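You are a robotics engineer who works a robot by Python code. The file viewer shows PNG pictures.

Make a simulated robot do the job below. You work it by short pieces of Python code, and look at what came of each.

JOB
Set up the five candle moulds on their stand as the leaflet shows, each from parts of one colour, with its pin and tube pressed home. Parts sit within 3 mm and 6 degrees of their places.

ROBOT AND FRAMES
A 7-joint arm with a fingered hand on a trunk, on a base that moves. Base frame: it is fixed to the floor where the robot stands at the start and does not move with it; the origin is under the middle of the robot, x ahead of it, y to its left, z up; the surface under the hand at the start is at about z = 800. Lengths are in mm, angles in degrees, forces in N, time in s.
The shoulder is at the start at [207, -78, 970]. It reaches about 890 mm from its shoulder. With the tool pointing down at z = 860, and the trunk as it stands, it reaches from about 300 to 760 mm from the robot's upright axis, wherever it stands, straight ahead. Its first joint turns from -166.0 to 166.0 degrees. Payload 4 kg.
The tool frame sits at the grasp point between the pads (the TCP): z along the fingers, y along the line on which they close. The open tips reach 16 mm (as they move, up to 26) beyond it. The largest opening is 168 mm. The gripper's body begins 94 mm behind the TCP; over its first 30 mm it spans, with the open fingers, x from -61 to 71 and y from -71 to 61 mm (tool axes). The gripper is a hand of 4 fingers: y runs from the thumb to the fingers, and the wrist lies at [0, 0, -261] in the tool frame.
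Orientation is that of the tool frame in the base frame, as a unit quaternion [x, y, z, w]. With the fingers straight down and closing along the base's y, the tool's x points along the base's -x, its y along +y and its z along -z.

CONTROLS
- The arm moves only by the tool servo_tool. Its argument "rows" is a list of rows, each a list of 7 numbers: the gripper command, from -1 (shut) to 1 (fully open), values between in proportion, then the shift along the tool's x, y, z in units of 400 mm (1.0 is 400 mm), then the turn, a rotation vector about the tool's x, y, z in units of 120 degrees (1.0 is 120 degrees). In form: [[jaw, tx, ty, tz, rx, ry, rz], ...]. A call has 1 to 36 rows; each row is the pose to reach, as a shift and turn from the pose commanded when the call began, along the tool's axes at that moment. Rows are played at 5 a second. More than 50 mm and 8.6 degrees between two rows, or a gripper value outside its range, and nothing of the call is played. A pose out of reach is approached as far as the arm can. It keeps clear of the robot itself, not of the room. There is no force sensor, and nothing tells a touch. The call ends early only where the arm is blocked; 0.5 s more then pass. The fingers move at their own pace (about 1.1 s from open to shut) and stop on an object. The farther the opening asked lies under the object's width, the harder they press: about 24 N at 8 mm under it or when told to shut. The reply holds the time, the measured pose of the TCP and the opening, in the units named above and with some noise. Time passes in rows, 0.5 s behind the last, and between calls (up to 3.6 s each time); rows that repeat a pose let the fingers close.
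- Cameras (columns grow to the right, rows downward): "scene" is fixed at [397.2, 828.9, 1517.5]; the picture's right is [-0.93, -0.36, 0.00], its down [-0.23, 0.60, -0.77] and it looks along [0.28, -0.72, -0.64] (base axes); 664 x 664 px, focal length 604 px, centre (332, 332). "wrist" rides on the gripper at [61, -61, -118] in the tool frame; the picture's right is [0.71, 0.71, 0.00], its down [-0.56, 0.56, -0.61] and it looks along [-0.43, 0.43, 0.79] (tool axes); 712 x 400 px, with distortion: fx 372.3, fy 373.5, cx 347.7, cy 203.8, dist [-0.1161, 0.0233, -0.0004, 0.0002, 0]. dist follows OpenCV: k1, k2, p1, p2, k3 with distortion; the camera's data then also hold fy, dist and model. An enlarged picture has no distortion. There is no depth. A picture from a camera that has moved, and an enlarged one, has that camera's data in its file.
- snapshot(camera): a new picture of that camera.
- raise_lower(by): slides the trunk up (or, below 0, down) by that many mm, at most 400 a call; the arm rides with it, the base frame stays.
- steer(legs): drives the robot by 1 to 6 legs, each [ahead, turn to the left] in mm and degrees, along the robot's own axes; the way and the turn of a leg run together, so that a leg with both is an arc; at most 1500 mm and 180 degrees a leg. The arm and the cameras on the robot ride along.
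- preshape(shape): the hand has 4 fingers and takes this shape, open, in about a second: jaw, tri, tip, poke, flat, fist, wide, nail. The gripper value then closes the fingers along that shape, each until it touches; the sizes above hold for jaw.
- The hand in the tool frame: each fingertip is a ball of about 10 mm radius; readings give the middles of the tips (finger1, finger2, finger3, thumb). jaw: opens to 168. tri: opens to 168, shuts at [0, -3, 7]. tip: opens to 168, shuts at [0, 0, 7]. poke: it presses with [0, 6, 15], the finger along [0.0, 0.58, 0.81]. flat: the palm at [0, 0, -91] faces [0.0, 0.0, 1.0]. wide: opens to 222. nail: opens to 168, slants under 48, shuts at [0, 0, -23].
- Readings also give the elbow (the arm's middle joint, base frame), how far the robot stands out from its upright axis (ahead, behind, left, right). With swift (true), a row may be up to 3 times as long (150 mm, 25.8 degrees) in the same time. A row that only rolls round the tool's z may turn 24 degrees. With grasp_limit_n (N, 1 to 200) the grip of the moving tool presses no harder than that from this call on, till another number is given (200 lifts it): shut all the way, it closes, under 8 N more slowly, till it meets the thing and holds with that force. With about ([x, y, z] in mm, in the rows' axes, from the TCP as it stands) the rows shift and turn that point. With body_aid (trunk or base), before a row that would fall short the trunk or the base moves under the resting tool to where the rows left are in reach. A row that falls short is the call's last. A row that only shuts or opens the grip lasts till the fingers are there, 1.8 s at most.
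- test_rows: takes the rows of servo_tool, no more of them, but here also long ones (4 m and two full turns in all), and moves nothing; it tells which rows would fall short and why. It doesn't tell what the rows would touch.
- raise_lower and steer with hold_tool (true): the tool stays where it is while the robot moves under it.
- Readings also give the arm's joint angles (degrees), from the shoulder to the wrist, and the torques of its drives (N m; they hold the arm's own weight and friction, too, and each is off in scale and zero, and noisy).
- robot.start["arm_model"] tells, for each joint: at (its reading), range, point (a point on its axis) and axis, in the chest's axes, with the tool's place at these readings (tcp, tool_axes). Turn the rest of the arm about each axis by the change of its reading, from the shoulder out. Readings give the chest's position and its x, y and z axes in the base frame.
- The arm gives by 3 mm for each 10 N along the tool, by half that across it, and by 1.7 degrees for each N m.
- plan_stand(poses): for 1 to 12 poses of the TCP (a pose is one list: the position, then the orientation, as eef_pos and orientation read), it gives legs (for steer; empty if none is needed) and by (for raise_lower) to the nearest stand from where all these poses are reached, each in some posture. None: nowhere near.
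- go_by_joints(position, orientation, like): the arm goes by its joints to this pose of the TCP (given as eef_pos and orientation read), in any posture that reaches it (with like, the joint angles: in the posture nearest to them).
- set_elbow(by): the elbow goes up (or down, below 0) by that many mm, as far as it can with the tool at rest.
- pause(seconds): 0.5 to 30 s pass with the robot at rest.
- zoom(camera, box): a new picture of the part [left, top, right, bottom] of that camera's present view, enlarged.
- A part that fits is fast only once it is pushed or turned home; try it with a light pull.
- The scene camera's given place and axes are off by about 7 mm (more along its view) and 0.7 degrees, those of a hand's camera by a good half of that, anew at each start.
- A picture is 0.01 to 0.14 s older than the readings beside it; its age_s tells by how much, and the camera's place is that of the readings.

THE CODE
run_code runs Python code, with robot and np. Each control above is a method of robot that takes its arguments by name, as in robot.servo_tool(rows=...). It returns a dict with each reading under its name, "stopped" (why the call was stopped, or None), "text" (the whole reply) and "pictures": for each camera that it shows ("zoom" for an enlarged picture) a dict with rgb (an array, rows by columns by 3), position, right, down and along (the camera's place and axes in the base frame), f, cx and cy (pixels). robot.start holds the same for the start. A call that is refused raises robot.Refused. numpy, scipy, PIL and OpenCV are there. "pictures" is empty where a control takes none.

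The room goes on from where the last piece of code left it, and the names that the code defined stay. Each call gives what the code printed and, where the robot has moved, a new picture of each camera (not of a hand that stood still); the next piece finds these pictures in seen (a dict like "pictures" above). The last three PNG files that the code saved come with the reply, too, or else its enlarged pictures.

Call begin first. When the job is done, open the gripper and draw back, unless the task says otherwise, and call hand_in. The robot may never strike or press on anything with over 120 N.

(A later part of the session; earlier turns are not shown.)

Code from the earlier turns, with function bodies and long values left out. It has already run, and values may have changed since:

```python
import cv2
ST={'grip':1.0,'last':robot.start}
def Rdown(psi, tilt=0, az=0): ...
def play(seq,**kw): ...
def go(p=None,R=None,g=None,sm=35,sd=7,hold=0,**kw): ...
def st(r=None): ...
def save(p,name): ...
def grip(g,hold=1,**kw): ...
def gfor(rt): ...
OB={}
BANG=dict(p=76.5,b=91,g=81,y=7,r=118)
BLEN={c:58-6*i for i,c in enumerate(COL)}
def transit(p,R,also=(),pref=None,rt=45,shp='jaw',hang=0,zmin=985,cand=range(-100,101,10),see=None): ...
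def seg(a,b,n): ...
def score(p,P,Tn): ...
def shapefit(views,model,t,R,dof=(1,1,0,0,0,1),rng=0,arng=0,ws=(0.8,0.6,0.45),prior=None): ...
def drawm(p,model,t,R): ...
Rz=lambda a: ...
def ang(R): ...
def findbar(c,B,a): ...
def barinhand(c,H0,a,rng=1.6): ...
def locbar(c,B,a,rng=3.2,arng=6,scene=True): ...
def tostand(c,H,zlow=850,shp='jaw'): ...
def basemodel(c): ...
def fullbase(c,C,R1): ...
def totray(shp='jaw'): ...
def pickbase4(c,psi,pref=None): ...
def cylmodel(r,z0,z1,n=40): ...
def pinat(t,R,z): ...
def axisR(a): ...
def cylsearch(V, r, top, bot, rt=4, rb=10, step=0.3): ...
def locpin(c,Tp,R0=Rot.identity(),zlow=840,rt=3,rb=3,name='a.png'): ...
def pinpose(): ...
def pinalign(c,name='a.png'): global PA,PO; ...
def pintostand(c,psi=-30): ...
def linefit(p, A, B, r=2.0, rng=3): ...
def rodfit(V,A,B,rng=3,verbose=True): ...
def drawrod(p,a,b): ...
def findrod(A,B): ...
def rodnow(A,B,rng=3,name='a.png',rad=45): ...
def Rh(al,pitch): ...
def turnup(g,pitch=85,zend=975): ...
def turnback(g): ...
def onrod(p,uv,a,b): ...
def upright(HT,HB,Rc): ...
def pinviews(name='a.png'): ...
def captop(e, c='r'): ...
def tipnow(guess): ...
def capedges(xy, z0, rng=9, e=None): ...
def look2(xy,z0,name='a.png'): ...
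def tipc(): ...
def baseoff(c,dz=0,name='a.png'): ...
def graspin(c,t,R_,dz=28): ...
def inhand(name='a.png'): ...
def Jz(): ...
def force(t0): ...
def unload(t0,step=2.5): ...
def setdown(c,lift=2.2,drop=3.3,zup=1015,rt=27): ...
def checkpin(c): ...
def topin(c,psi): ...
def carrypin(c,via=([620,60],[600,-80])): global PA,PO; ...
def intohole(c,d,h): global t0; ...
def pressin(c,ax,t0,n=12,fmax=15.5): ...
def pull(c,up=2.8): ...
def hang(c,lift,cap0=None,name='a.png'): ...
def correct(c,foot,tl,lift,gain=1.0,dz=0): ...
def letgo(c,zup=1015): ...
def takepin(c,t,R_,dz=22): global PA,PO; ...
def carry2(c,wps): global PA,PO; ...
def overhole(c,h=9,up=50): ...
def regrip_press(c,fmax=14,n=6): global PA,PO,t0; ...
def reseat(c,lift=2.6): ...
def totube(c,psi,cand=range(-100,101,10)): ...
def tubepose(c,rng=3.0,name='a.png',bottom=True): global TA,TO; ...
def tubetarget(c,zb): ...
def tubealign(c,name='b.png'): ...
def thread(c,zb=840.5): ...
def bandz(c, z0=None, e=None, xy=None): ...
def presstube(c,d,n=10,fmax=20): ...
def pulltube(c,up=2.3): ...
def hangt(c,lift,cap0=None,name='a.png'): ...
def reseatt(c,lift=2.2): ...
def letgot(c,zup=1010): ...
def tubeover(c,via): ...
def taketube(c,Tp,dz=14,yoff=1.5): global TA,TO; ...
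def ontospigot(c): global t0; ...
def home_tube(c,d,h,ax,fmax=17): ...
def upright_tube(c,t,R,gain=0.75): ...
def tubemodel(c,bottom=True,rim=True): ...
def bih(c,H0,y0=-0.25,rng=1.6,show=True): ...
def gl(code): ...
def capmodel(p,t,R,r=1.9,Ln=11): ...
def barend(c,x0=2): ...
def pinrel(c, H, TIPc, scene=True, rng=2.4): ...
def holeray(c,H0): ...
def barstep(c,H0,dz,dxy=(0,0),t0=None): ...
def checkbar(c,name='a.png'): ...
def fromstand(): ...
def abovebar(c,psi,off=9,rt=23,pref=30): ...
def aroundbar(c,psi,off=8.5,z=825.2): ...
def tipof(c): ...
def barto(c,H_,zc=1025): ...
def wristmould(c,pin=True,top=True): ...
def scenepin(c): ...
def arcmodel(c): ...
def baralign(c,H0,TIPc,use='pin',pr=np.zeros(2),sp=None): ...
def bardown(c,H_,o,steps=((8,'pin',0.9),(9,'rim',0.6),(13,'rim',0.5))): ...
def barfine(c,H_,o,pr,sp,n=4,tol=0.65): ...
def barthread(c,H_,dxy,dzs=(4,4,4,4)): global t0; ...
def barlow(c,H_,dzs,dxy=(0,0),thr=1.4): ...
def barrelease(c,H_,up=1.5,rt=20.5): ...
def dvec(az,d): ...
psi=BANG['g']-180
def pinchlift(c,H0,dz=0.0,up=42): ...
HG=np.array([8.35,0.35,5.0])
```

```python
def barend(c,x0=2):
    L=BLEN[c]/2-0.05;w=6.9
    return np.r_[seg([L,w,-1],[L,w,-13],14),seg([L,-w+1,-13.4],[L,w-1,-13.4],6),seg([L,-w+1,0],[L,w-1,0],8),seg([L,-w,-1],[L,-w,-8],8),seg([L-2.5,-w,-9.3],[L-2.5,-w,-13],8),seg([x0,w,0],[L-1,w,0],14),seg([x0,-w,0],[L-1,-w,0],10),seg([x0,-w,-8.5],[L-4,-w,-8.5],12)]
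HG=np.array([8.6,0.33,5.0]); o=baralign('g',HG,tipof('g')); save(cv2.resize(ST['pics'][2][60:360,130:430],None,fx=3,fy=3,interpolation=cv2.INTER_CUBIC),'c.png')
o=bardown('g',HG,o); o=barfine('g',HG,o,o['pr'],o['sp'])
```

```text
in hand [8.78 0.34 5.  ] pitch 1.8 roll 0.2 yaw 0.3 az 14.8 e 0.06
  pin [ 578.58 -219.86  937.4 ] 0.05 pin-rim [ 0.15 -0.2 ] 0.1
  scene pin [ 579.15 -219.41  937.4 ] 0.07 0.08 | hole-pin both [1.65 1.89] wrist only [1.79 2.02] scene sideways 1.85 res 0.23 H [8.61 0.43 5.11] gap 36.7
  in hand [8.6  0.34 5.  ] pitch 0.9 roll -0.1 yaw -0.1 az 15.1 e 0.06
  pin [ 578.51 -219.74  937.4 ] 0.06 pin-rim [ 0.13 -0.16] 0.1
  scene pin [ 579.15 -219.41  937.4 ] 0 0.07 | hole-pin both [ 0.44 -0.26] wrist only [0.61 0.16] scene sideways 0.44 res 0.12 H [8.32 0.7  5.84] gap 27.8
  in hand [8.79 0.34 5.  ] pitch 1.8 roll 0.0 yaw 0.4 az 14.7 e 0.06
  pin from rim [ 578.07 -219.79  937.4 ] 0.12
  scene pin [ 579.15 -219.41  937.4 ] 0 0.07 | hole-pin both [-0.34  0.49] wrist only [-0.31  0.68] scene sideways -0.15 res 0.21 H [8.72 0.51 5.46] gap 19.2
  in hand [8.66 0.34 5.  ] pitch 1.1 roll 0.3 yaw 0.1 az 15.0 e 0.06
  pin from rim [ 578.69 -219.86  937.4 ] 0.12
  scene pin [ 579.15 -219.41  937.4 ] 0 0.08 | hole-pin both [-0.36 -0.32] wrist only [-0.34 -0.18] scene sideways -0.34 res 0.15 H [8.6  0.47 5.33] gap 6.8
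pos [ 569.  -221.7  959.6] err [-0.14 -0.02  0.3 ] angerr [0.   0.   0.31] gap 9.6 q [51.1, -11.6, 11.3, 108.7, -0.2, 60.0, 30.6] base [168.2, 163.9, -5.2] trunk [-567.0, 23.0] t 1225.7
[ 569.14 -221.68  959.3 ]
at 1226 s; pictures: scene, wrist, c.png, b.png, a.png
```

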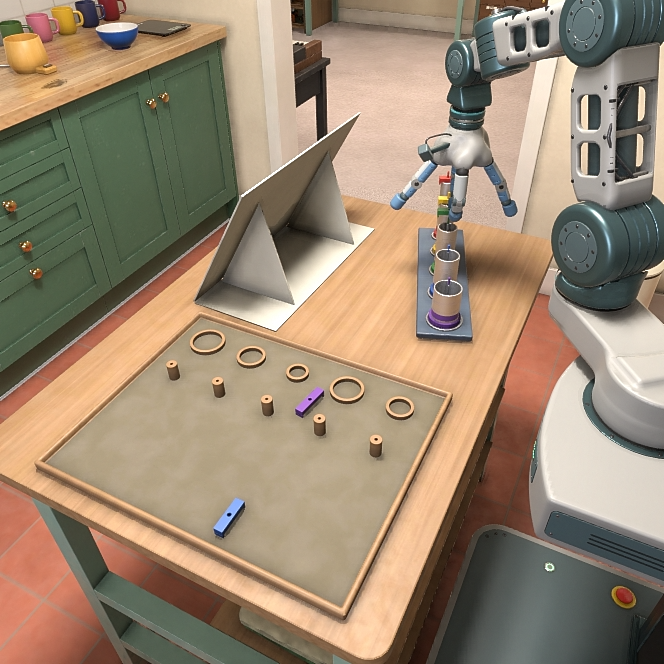

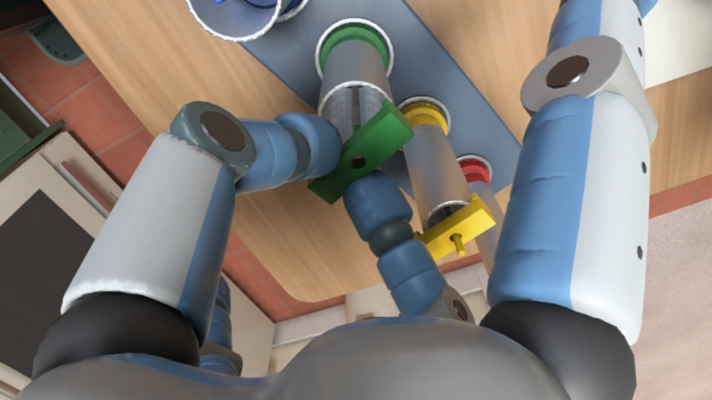

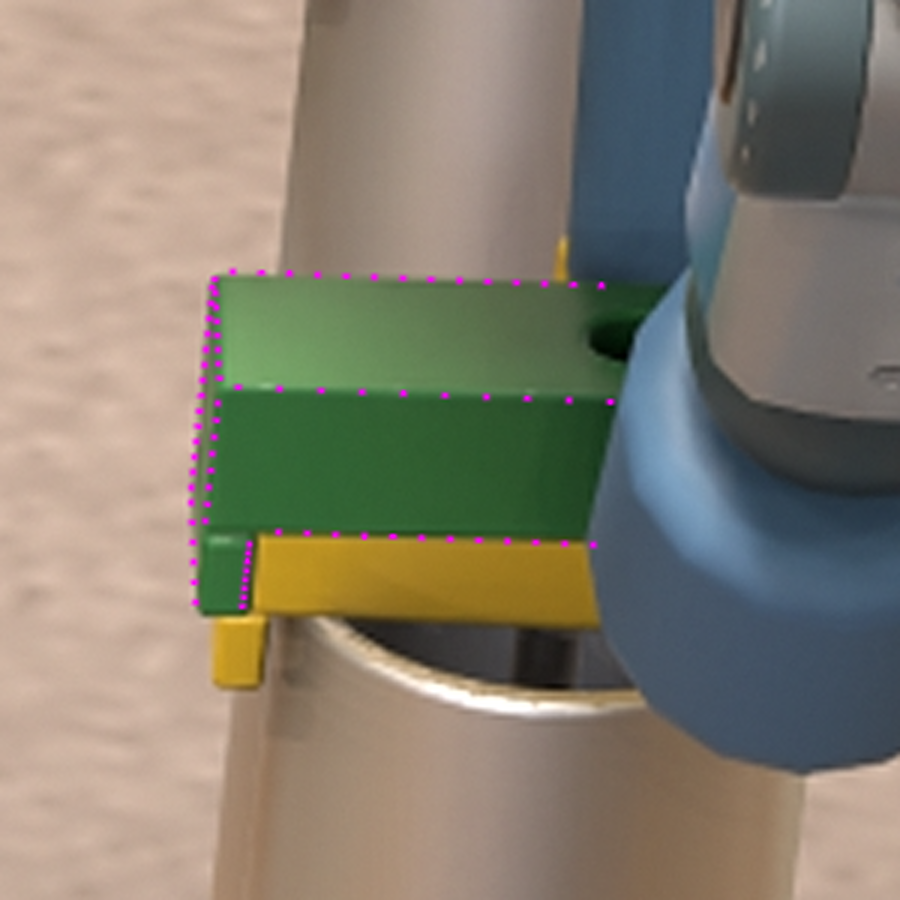

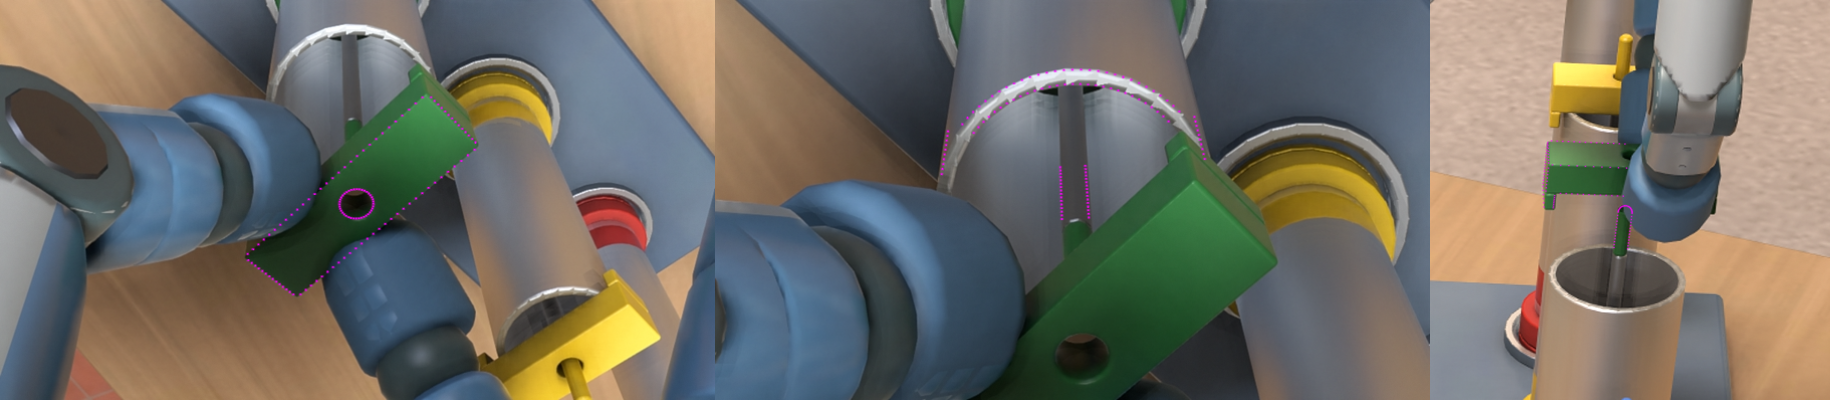

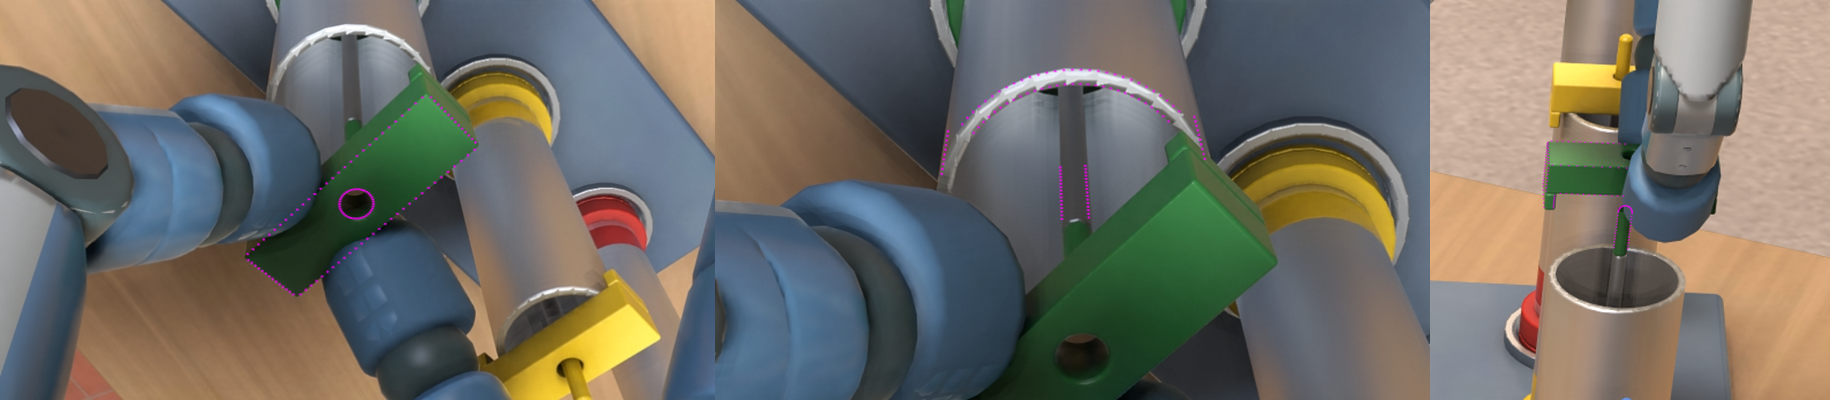

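```python
barthread('g',HG,o['d']*0.4,(5,4,4,4))
```

```text
in hand [8.77 0.34 5.  ] pitch 1.7 roll 0.1 yaw 0.4 az 14.7 e 0.06
z 954.3 [ 569.73 -221.99  954.56] F -0.1
  in hand [8.8  0.32 5.  ] pitch 1.8 roll -0.0 yaw 0.4 az 14.7 e 0.06
z 950.3 [ 570.   -220.66  950.69] F -0.2
  in hand [8.82 0.33 5.  ] pitch 1.9 roll 0.0 yaw 0.4 az 14.7 e 0.06
z 946.3 [ 570.07 -221.06  946.69] F -0.1
  in hand [8.81 0.32 5.  ] pitch 1.9 roll -0.0 yaw 0.5 az 14.6 e 0.05
z 942.3 [ 570.7  -221.71  942.65] F 0.1
  in hand [8.48 0.38 5.  ] pitch 0.3 roll -0.2 yaw -0.3 az 15.4 e 0.06
at 1229 s; pictures: scene, wrist, a.png, b.png
```

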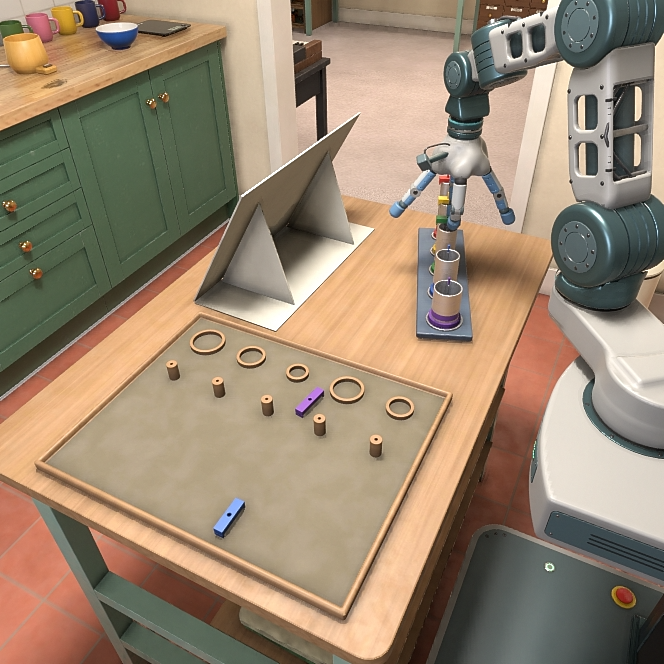

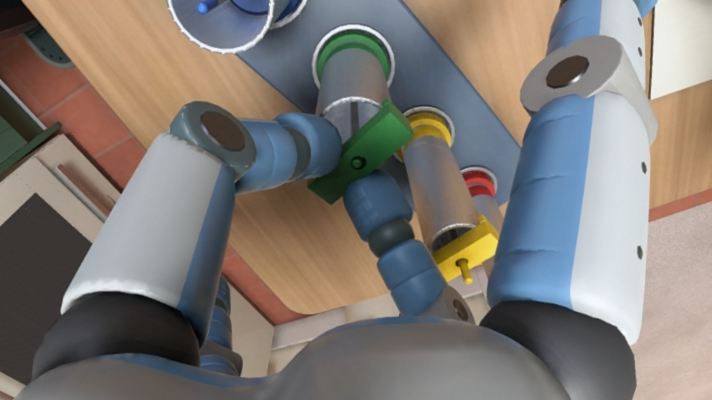

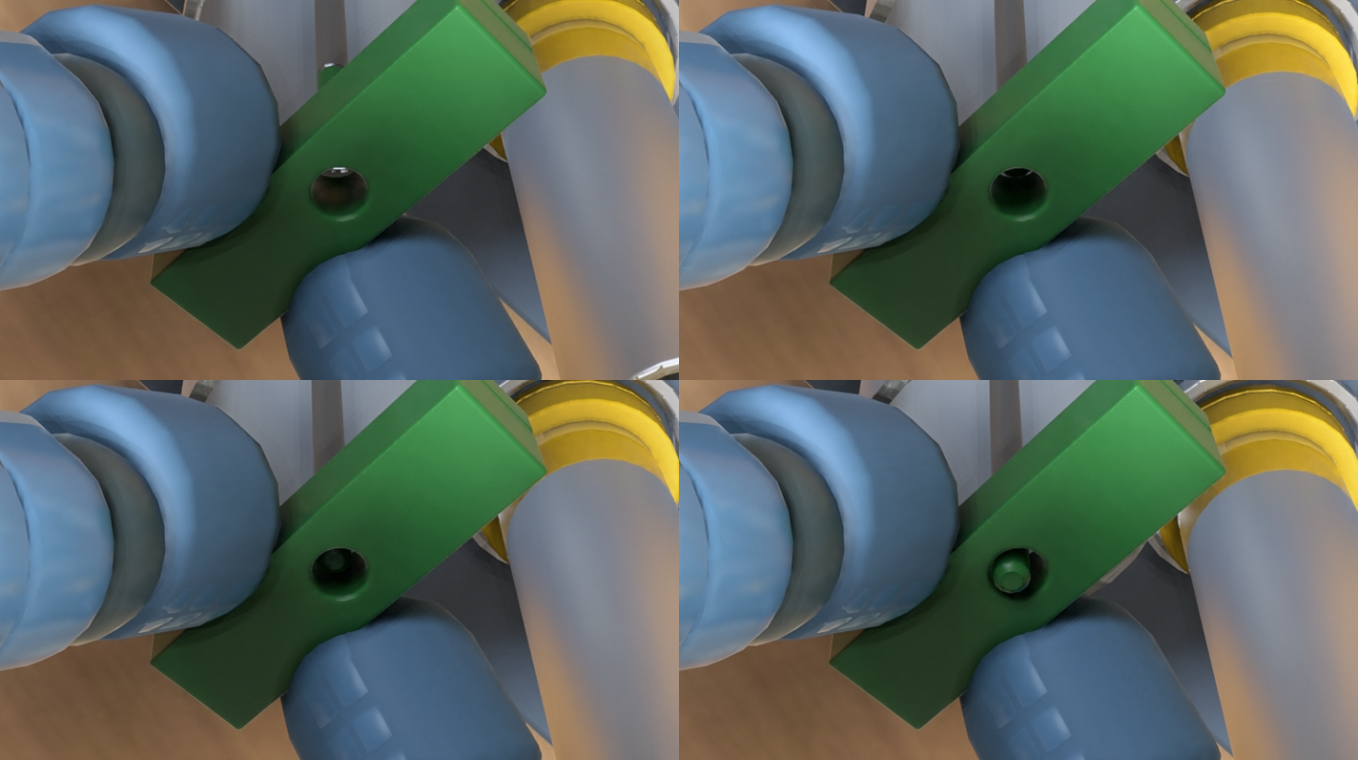

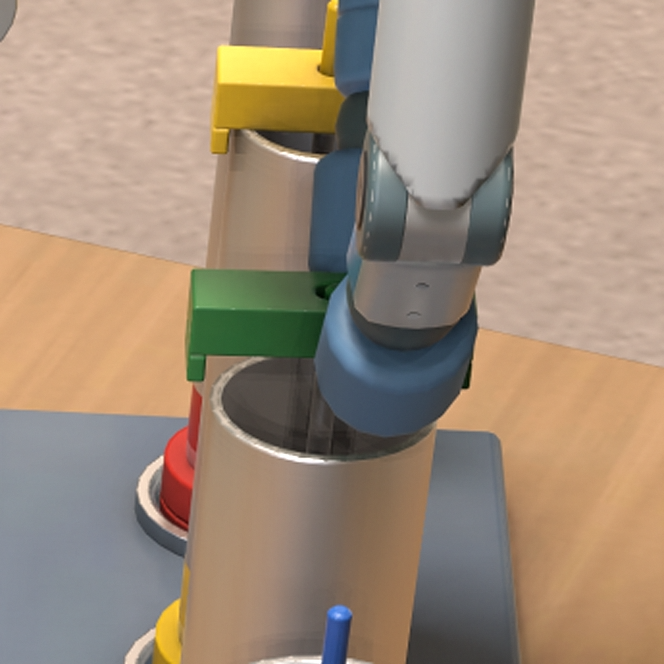

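```python
barlow('g',HG,(3,2.2),dxy=(0.6,-0.3))
```

```text
in hand [8.54 0.37 5.  ] pitch 0.6 roll -0.2 yaw -0.2 az 15.3 e 0.07
z 939.3 [ 570.19 -221.59  939.91] F 0.7
  in hand [8.58 0.34 5.  ] pitch 0.8 roll 0.2 yaw -0.1 az 15.1 e 0.06
z 937.1 [ 569.63 -221.73  937.12] F -0.3
  in hand [8.54 0.34 5.  ] pitch 0.7 roll 0.1 yaw -0.2 az 15.3 e 0.06
at 1230 s; pictures: scene, wrist, a.png
```

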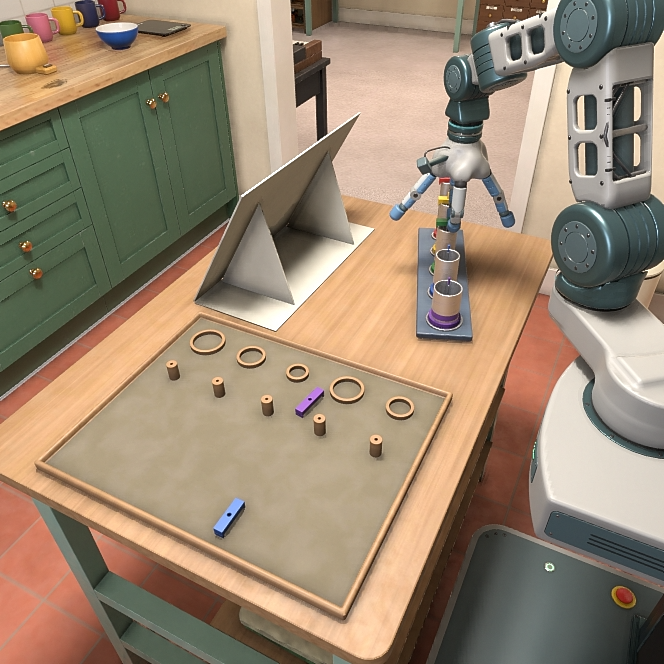

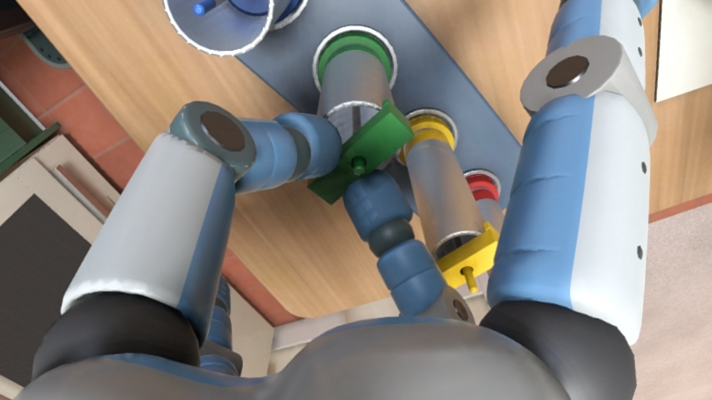

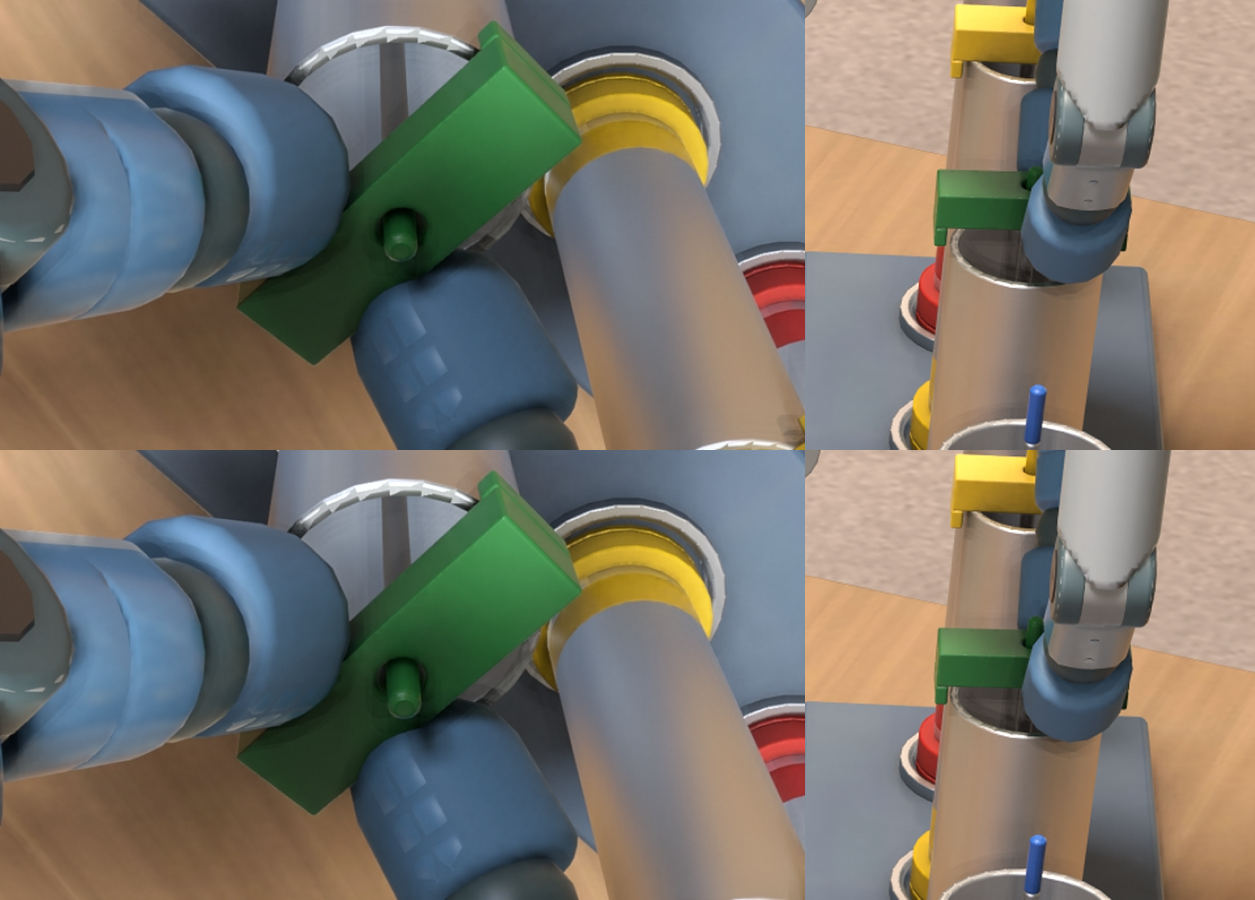

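```python
barrelease('g',HG,up=-0.3)
```

```text
[ 569.43 -221.6   937.24] F -0.7
[[122.2, -0.3, -11.1], [0.2, 19.7, 5.9], [-121.2, 0.3, -9.5], [0.1, -20.2, 5.4]] -0.1
at 1232 s; pictures: scene, wrist, a.png
```

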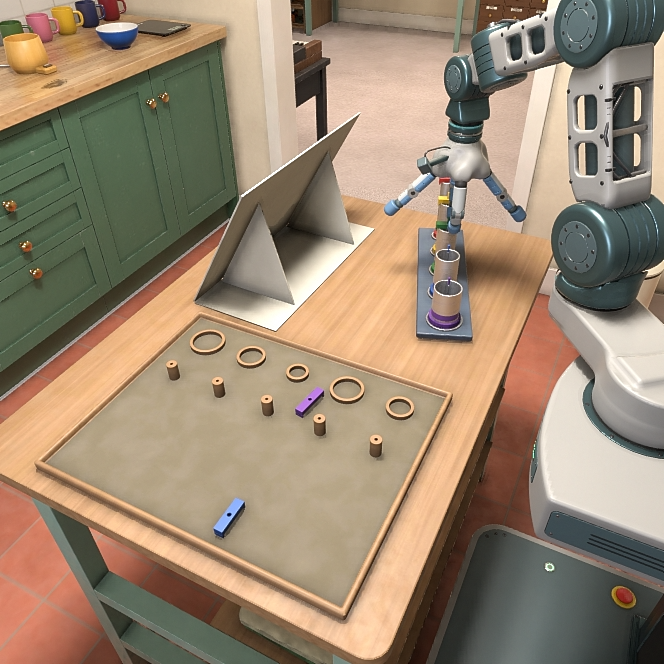

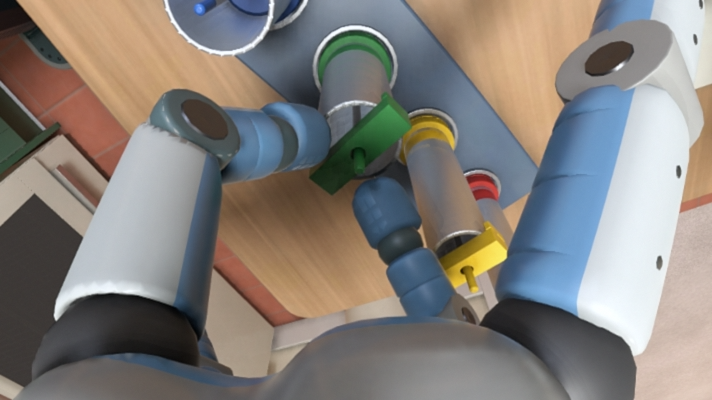

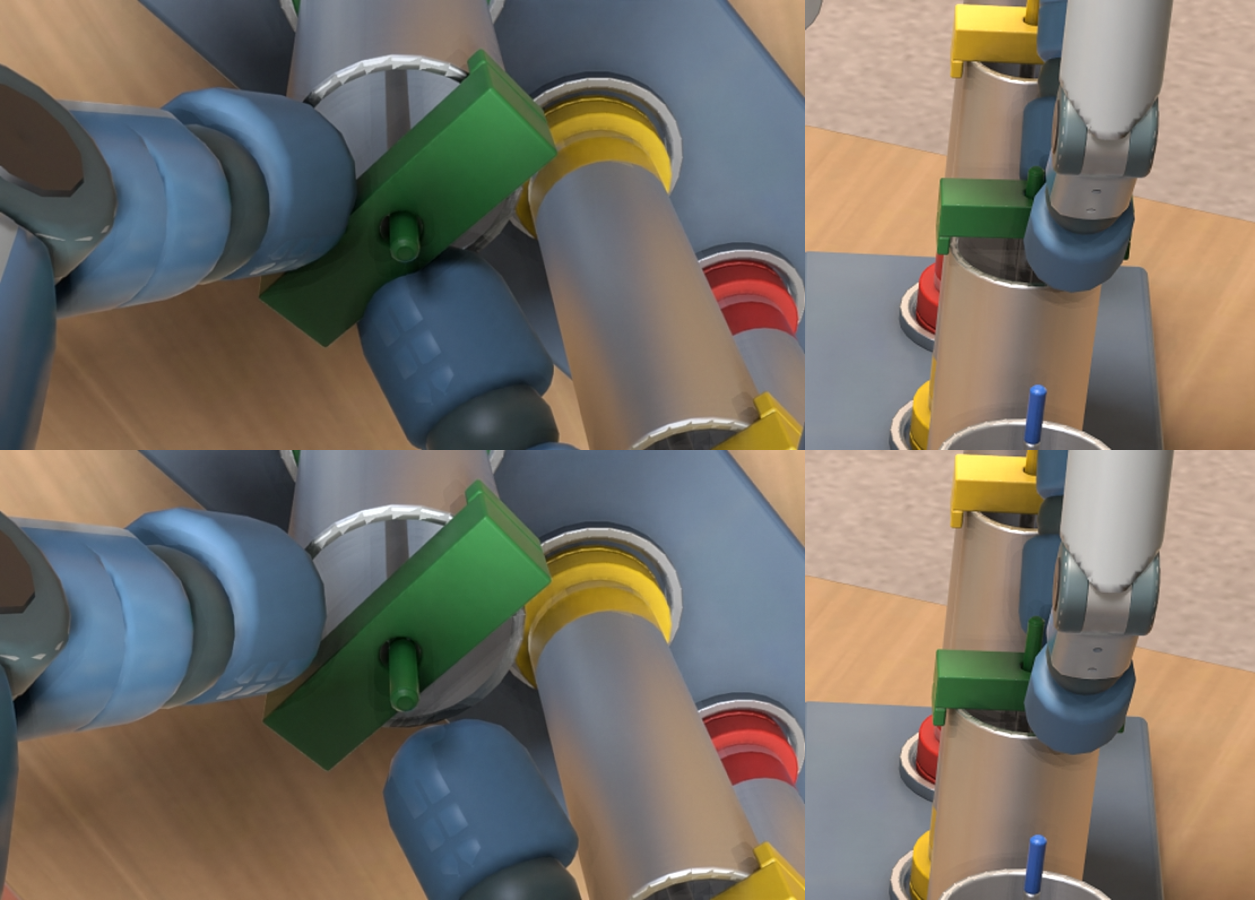

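```python
go(ST['cmd'][0]+[0,0,12],sm=6); go(ST['cmd'][0]*[1,1,0]+[0,0,1000],sm=15,hold=1); checkbar('g','b.png'); _=wristmould('g',top=False)
fromstand(); abovebar('b',BANG['b']-180,pref=10)
```

```text
g bar [ 578.58 -218.81  926.26] off ring [-0.54  0.2 ] dz 0.46 az 15.8 normal [-0.  0.  1.] 0.06 | flat fit [-0.62  0.01] 15.8 0.11
g ring seen [ 0.31 -0.11] (0.11) flange-ring [1.67 3.12] (0.13)
posture [array([ 40., -36.,  -8., 116.,   0.,  73.,  61.])] 3 path [ 569.37 -220.79 1025.32    0.  ] [ 621.75    0.   1035.      0.14] (66.3, 'spin_y') None
clear [(37.5, 'rim'), (43.4, 'hold_g'), (57.7, 'bar_p')] [(19.9, 'rim'), (43.4, 'hold_g'), (57.7, 'bar_p')]
posture [array([-30.,  -7.,  19., 102.,  -0.,  59.,  37.]), array([-30.,  -7.,  33., 107.,   0.,  40.,  37.])] 4 path [619.72  -0.16 940.     0.  ] [ 726.28  434.08 1034.97    0.11] (96.0, 'leaf') None
pos [700.5 433.9 885. ] err [-1.08 -0.18  0.  ] angerr [-0.09 -0.24 -0.29] gap 26.9 q [-28.8, -8.6, 24.6, 106.2, 0.2, 49.0, 37.5] base [168.2, 163.9, -5.2] trunk [-567.0, 23.0] t 1240.1
b [702.55 442.89 820.  ] 84.7511756652965 0.07416214168776396
at 1240 s; pictures: scene, wrist, b.png, a.png
```

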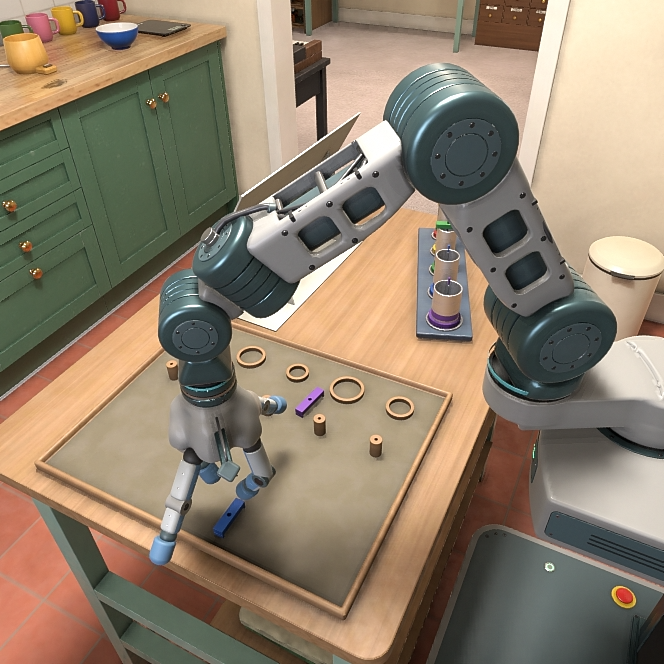

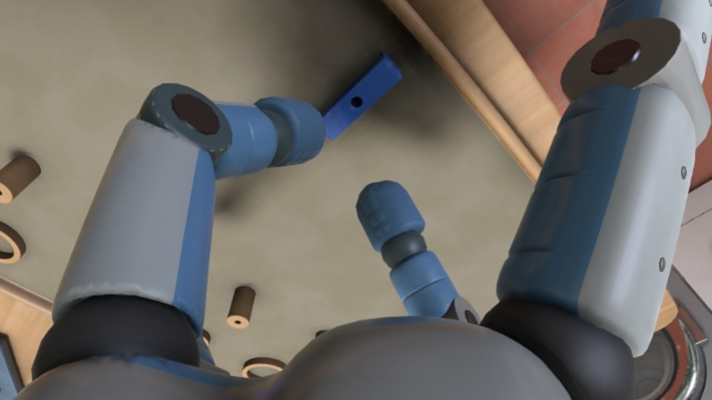

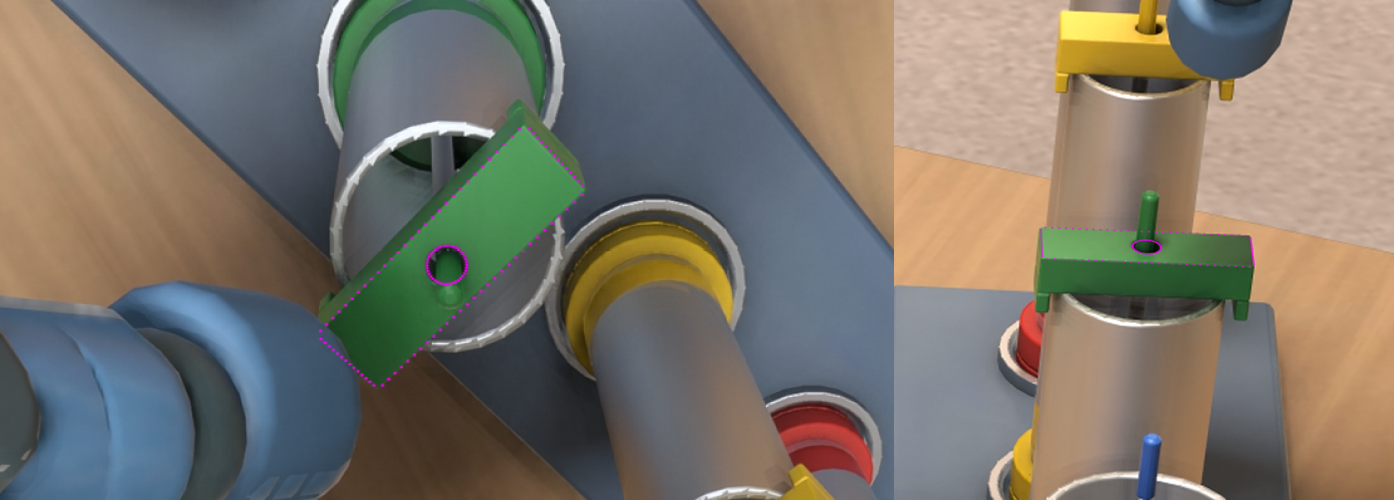

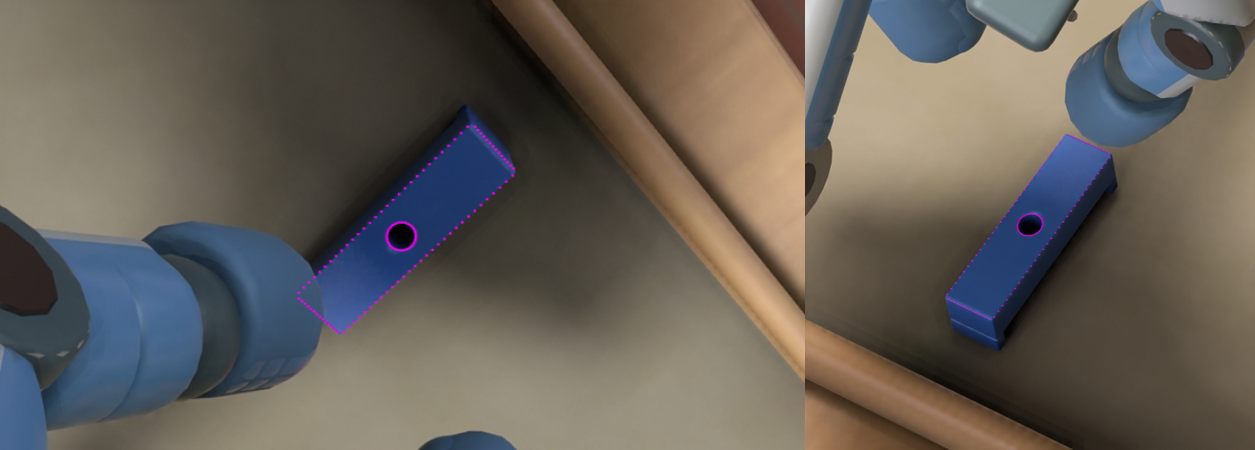

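```python
aroundbar('b',BANG['b']-180,8,z=824.7)
```

```text
angle 84.5 0.07
 h 32 err [0.39 0.53 1.55] seen [ 0.31 -0.36  0.  ] tq [-13.51  -3.71   0.04  -0.01]
   angle 84.8 0.06
 h 16 err [-0.41 -0.23 -1.96] seen [-0.25  0.28  0.  ] tq [-13.89  -3.59   0.05  -0.03]
   angle 84.7 0.06
 h 7 err [-0.16 -0.6   0.13] seen [ 0.51 -0.7   0.  ] tq [-13.74  -3.49   0.04  -0.02]
   angle 84.7 0.06
 h 2.5 err [ 0.21 -0.67  0.08] seen [-0.34  0.35  0.  ] tq [-13.96  -3.62   0.05  -0.02]
   angle 84.5 0.07
 h 0 err [-0.2  -0.26  0.47] seen [-0.09 -0.25  0.  ] tq [-13.74  -3.35   0.05  -0.04]
pos [701.  434.6 825.4] err [-0.67 -0.56  1.12] angerr [-0.01 -0.32 -0.18] gap 26.9 q [-28.8, -8.6, 32.9, 107.5, 0.2, 39.4, 37.6] base [168.2, 163.9, -5.2] trunk [-567.0, 23.0] t 1244.4
F -1.0 bar in tool [8.53 0.2  5.17]
at 1244 s; pictures: scene, wrist, a.png
```

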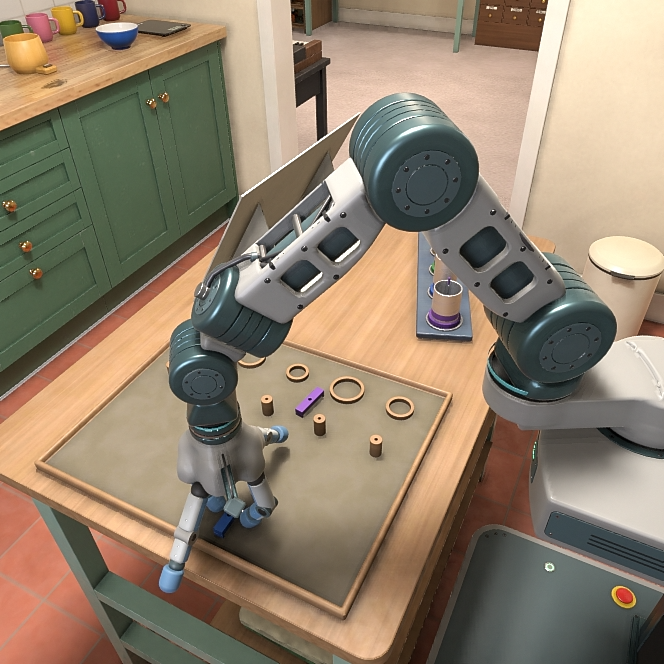

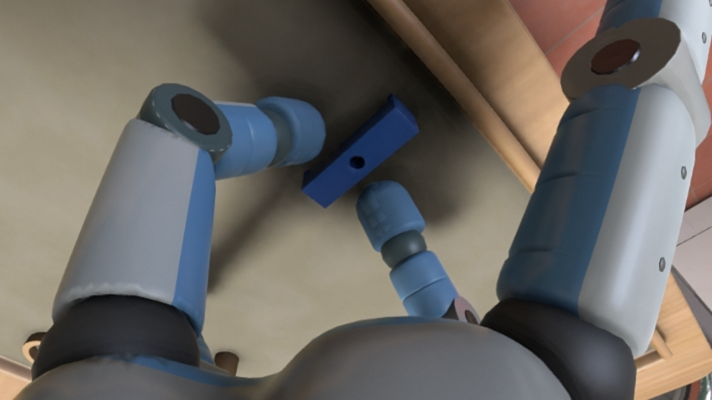

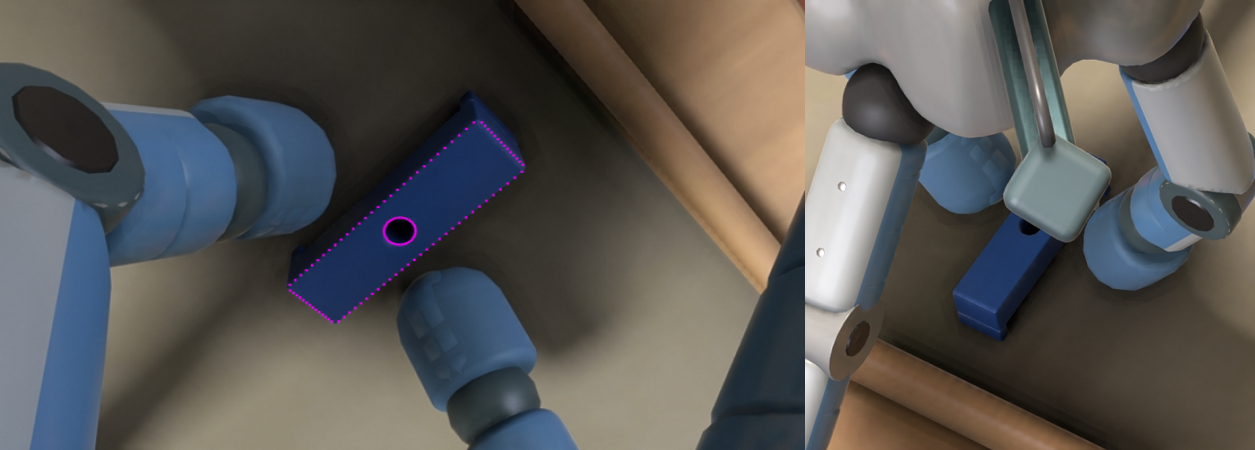

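```python
HBl=pinchlift('b',np.array([8.3,0.3,5.0]),dz=0.3)
```

```text
pos [701.7 436.  866.1] err [0.03 0.84 0.12] angerr [-0.15  0.17 -0.18] gap 11.2 q [-28.9, -8.6, 27.6, 106.0, 0.1, 46.6, 37.7] base [168.2, 163.9, -5.2] trunk [-567.0, 23.0] t 1247.6
[[106.6, -0.1, 0.3], [-0.1, 14.9, 6.4], [-106.5, -0.7, -0.2], [0.2, -13.3, 7.1]]
  in hand [9.12 0.4  3.25] free [8.43 1.17 4.92] pitch 1.1 roll 2.2 yaw 0.0 e 0.01 t 1247.6
at 1248 s; pictures: scene, wrist, a.png
```

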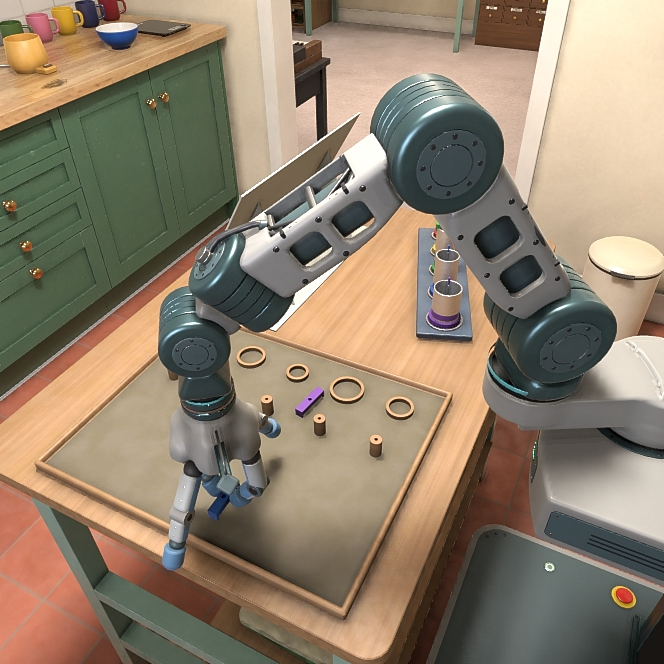

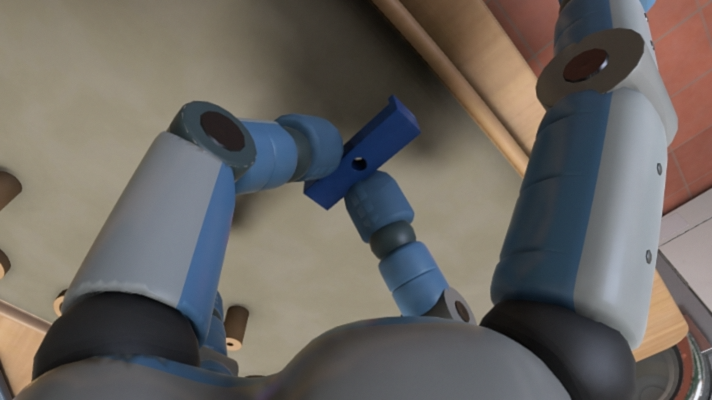

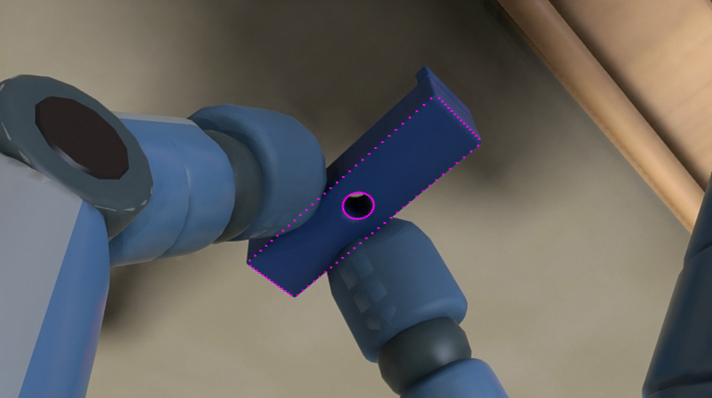

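```python
HBl=np.array([8.45,1.0,5.0]); go(ST['cmd'][0]*[1,1,0]+[0,0,920],sm=20)
transit([680,280,960],Rdown(-130),rt=15,shp='tip2',zmin=900,pref=20); holeray('b',HBl); o=barto('b',HBl)
```

```text
posture [array([  0., -30.,   4., 117.,  -0.,  58.,  65.])] 4 path [680.   280.   920.29   0.  ] [702.38 435.06 960.     0.11] (86.6, 'hold_g') None
  in hand [8.49 0.97 5.  ] pitch 1.0 roll -0.6 yaw -0.1 az 50.2 e 0.05
posture [array([ 40., -44.,  -9., 117.,  -0.,  73.,  69.])] 4 path [620.    40.   959.34   0.  ] [ 681.06  279.13 1035.      0.11] (107.0, 'hold_g') None
posture [array([ 80., -61.,   5., 103.,  -0.,  72.,  51.]), array([ 80., -61.,  13., 115.,   0.,  51.,  51.])] 7 path [ 550.89 -145.22 1025.      0.  ] [ 619.76   39.25 1035.38    0.26] (81.7, 'spin_b') 163
pos [ 551.1 -145.6  971.8] err [ 0.21 -0.38 -2.5 ] angerr [0.11 0.01 0.2 ] gap 10.9 q [76.6, -56.1, 6.5, 111.9, -0.2, 61.5, 49.8] base [168.2, 163.9, -5.2] trunk [-567.0, 23.0] t 1254.9
clear [(15.3, 'spin_g'), (16.4, 'stube_g'), (18.7, 'sbar_g')] [(13.4, 'spin_g'), (13.9, 'stube_g'), (16.5, 'sbar_g')]
  in hand [8.72 0.94 5.  ] pitch 1.6 roll -0.7 yaw 0.3 az 14.6 e 0.07
  pin [ 558.83 -144.99  922.4 ] 0.02 pin-rim [ 0.06 -0.03] 0.14
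  scene pin [ 559.59 -144.76  922.4 ] 0.06 0.08 | hole-pin both [1.55 0.8 ] wrist only [1.57 0.9 ] scene sideways 1.7 res 0.09 H [8.67 1.04 5.24] gap 35.2
at 1255 s; pictures: scene, wrist, a.png
```

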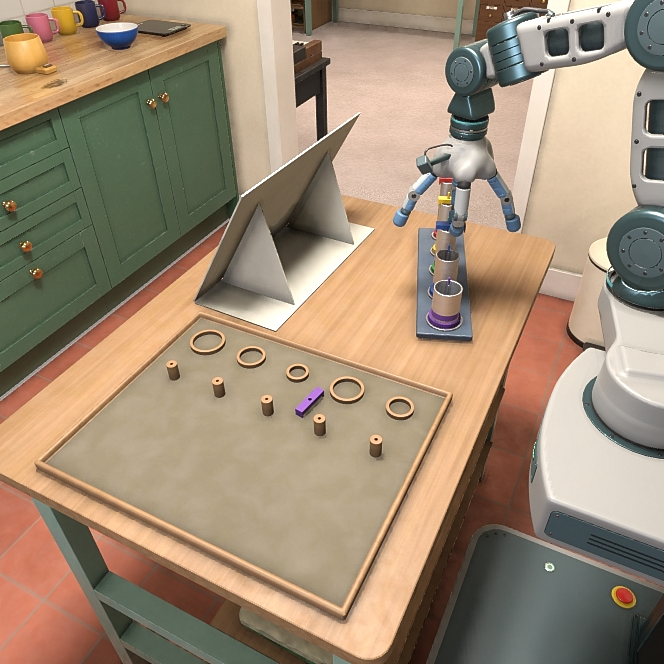

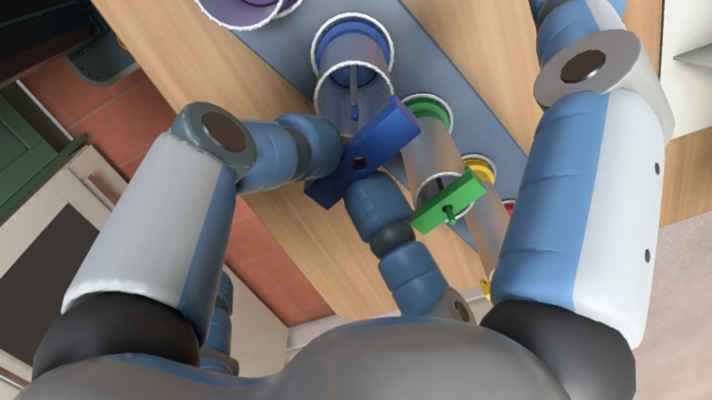

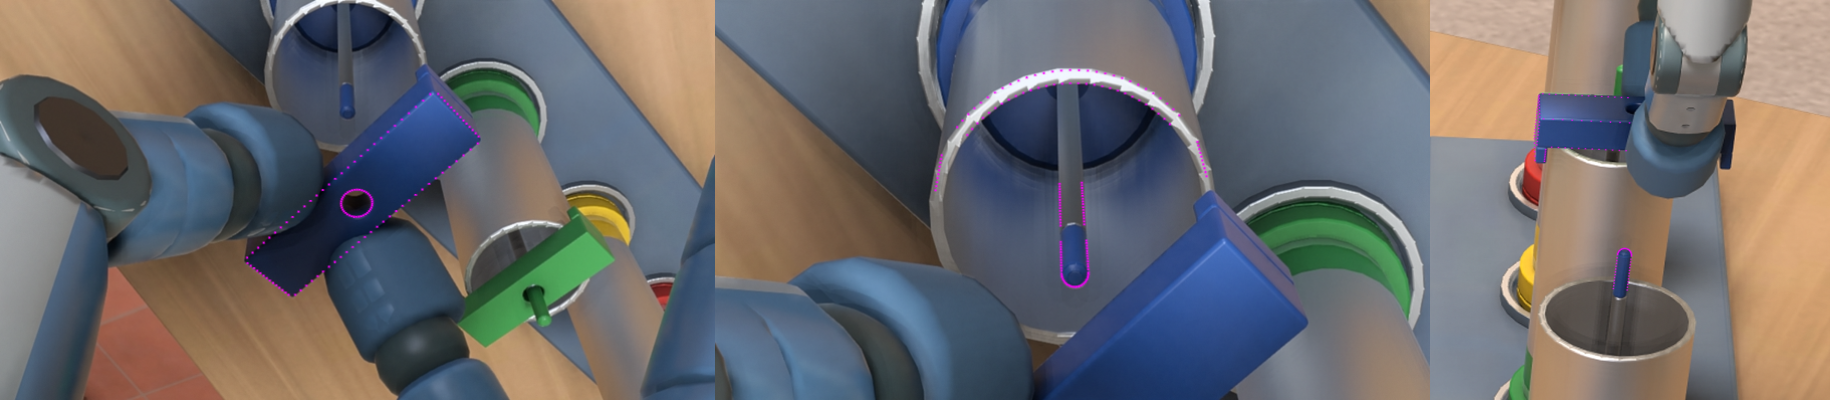

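```python
HBl=np.array([8.65,1.0,5.2]); o=bardown('b',HBl,o,steps=((7,'pin',0.9),(9,'rim',0.6),(13,'rim',0.5))); o=barfine('b',HBl,o,o['pr'],o['sp'])
```

```text
in hand [8.66 1.05 5.2 ] pitch 1.7 roll -1.2 yaw 0.4 az 14.5 e 0.06
  pin [ 558.93 -145.96  922.4 ] 0.02 pin-rim [ 0.01 -0.22] 0.13
  scene pin [ 559.59 -144.76  922.4 ] 0 0.08 | hole-pin both [-0.29 -1.09] wrist only [-0.09 -0.46] scene sideways -0.31 res 0.35 H [8.3  1.6  6.55] gap 28.4
  in hand [8.66 1.04 5.2 ] pitch 1.7 roll -1.1 yaw 0.4 az 14.6 e 0.07
  pin from rim [ 559.23 -145.3   922.4 ] 0.12
  scene pin [ 559.59 -144.76  922.4 ] 0 0.04 | hole-pin both [1.03 0.37] wrist only [0.97 0.16] scene sideways 1.02 res 0.13 H [8.77 0.86 4.75] gap 20.6
  in hand [8.66 1.06 5.2 ] pitch 1.7 roll -1.4 yaw 0.4 az 14.5 e 0.07
  pin from rim [ 559.02 -145.34  922.4 ] 0.13
  scene pin [ 559.59 -144.76  922.4 ] 0 0.1 | hole-pin both [0.17 0.94] wrist only [0.3  1.17] scene sideways 0.31 res 0.04 H [8.47 1.25 5.6 ] gap 7.2
pos [ 550.5 -145.9  945.2] err [ 1.35 -0.43 -0.1 ] angerr [ 0.01 -0.11  0.2 ] gap 10.9 q [76.8, -56.2, 8.8, 115.1, -0.2, 56.0, 49.7] base [168.3, 163.9, -5.2] trunk [-567.0, 23.0] t 1257.3
  in hand [8.65 1.05 5.2 ] pitch 1.7 roll -1.4 yaw 0.4 az 14.5 e 0.06
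  pin from rim [ 558.73 -144.64  922.4 ] 0.11
  scene pin [ 559.59 -144.76  922.4 ] 0 0.1 | hole-pin both [ 0.24 -0.56] wrist only [ 0.4  -0.23] scene sideways 0.15 res 0.01 H [8.41 1.32 5.8 ] gap 6.2
[ 549.03 -146.13  944.8 ]
at 1258 s; pictures: scene, wrist, b.png, a.png
```

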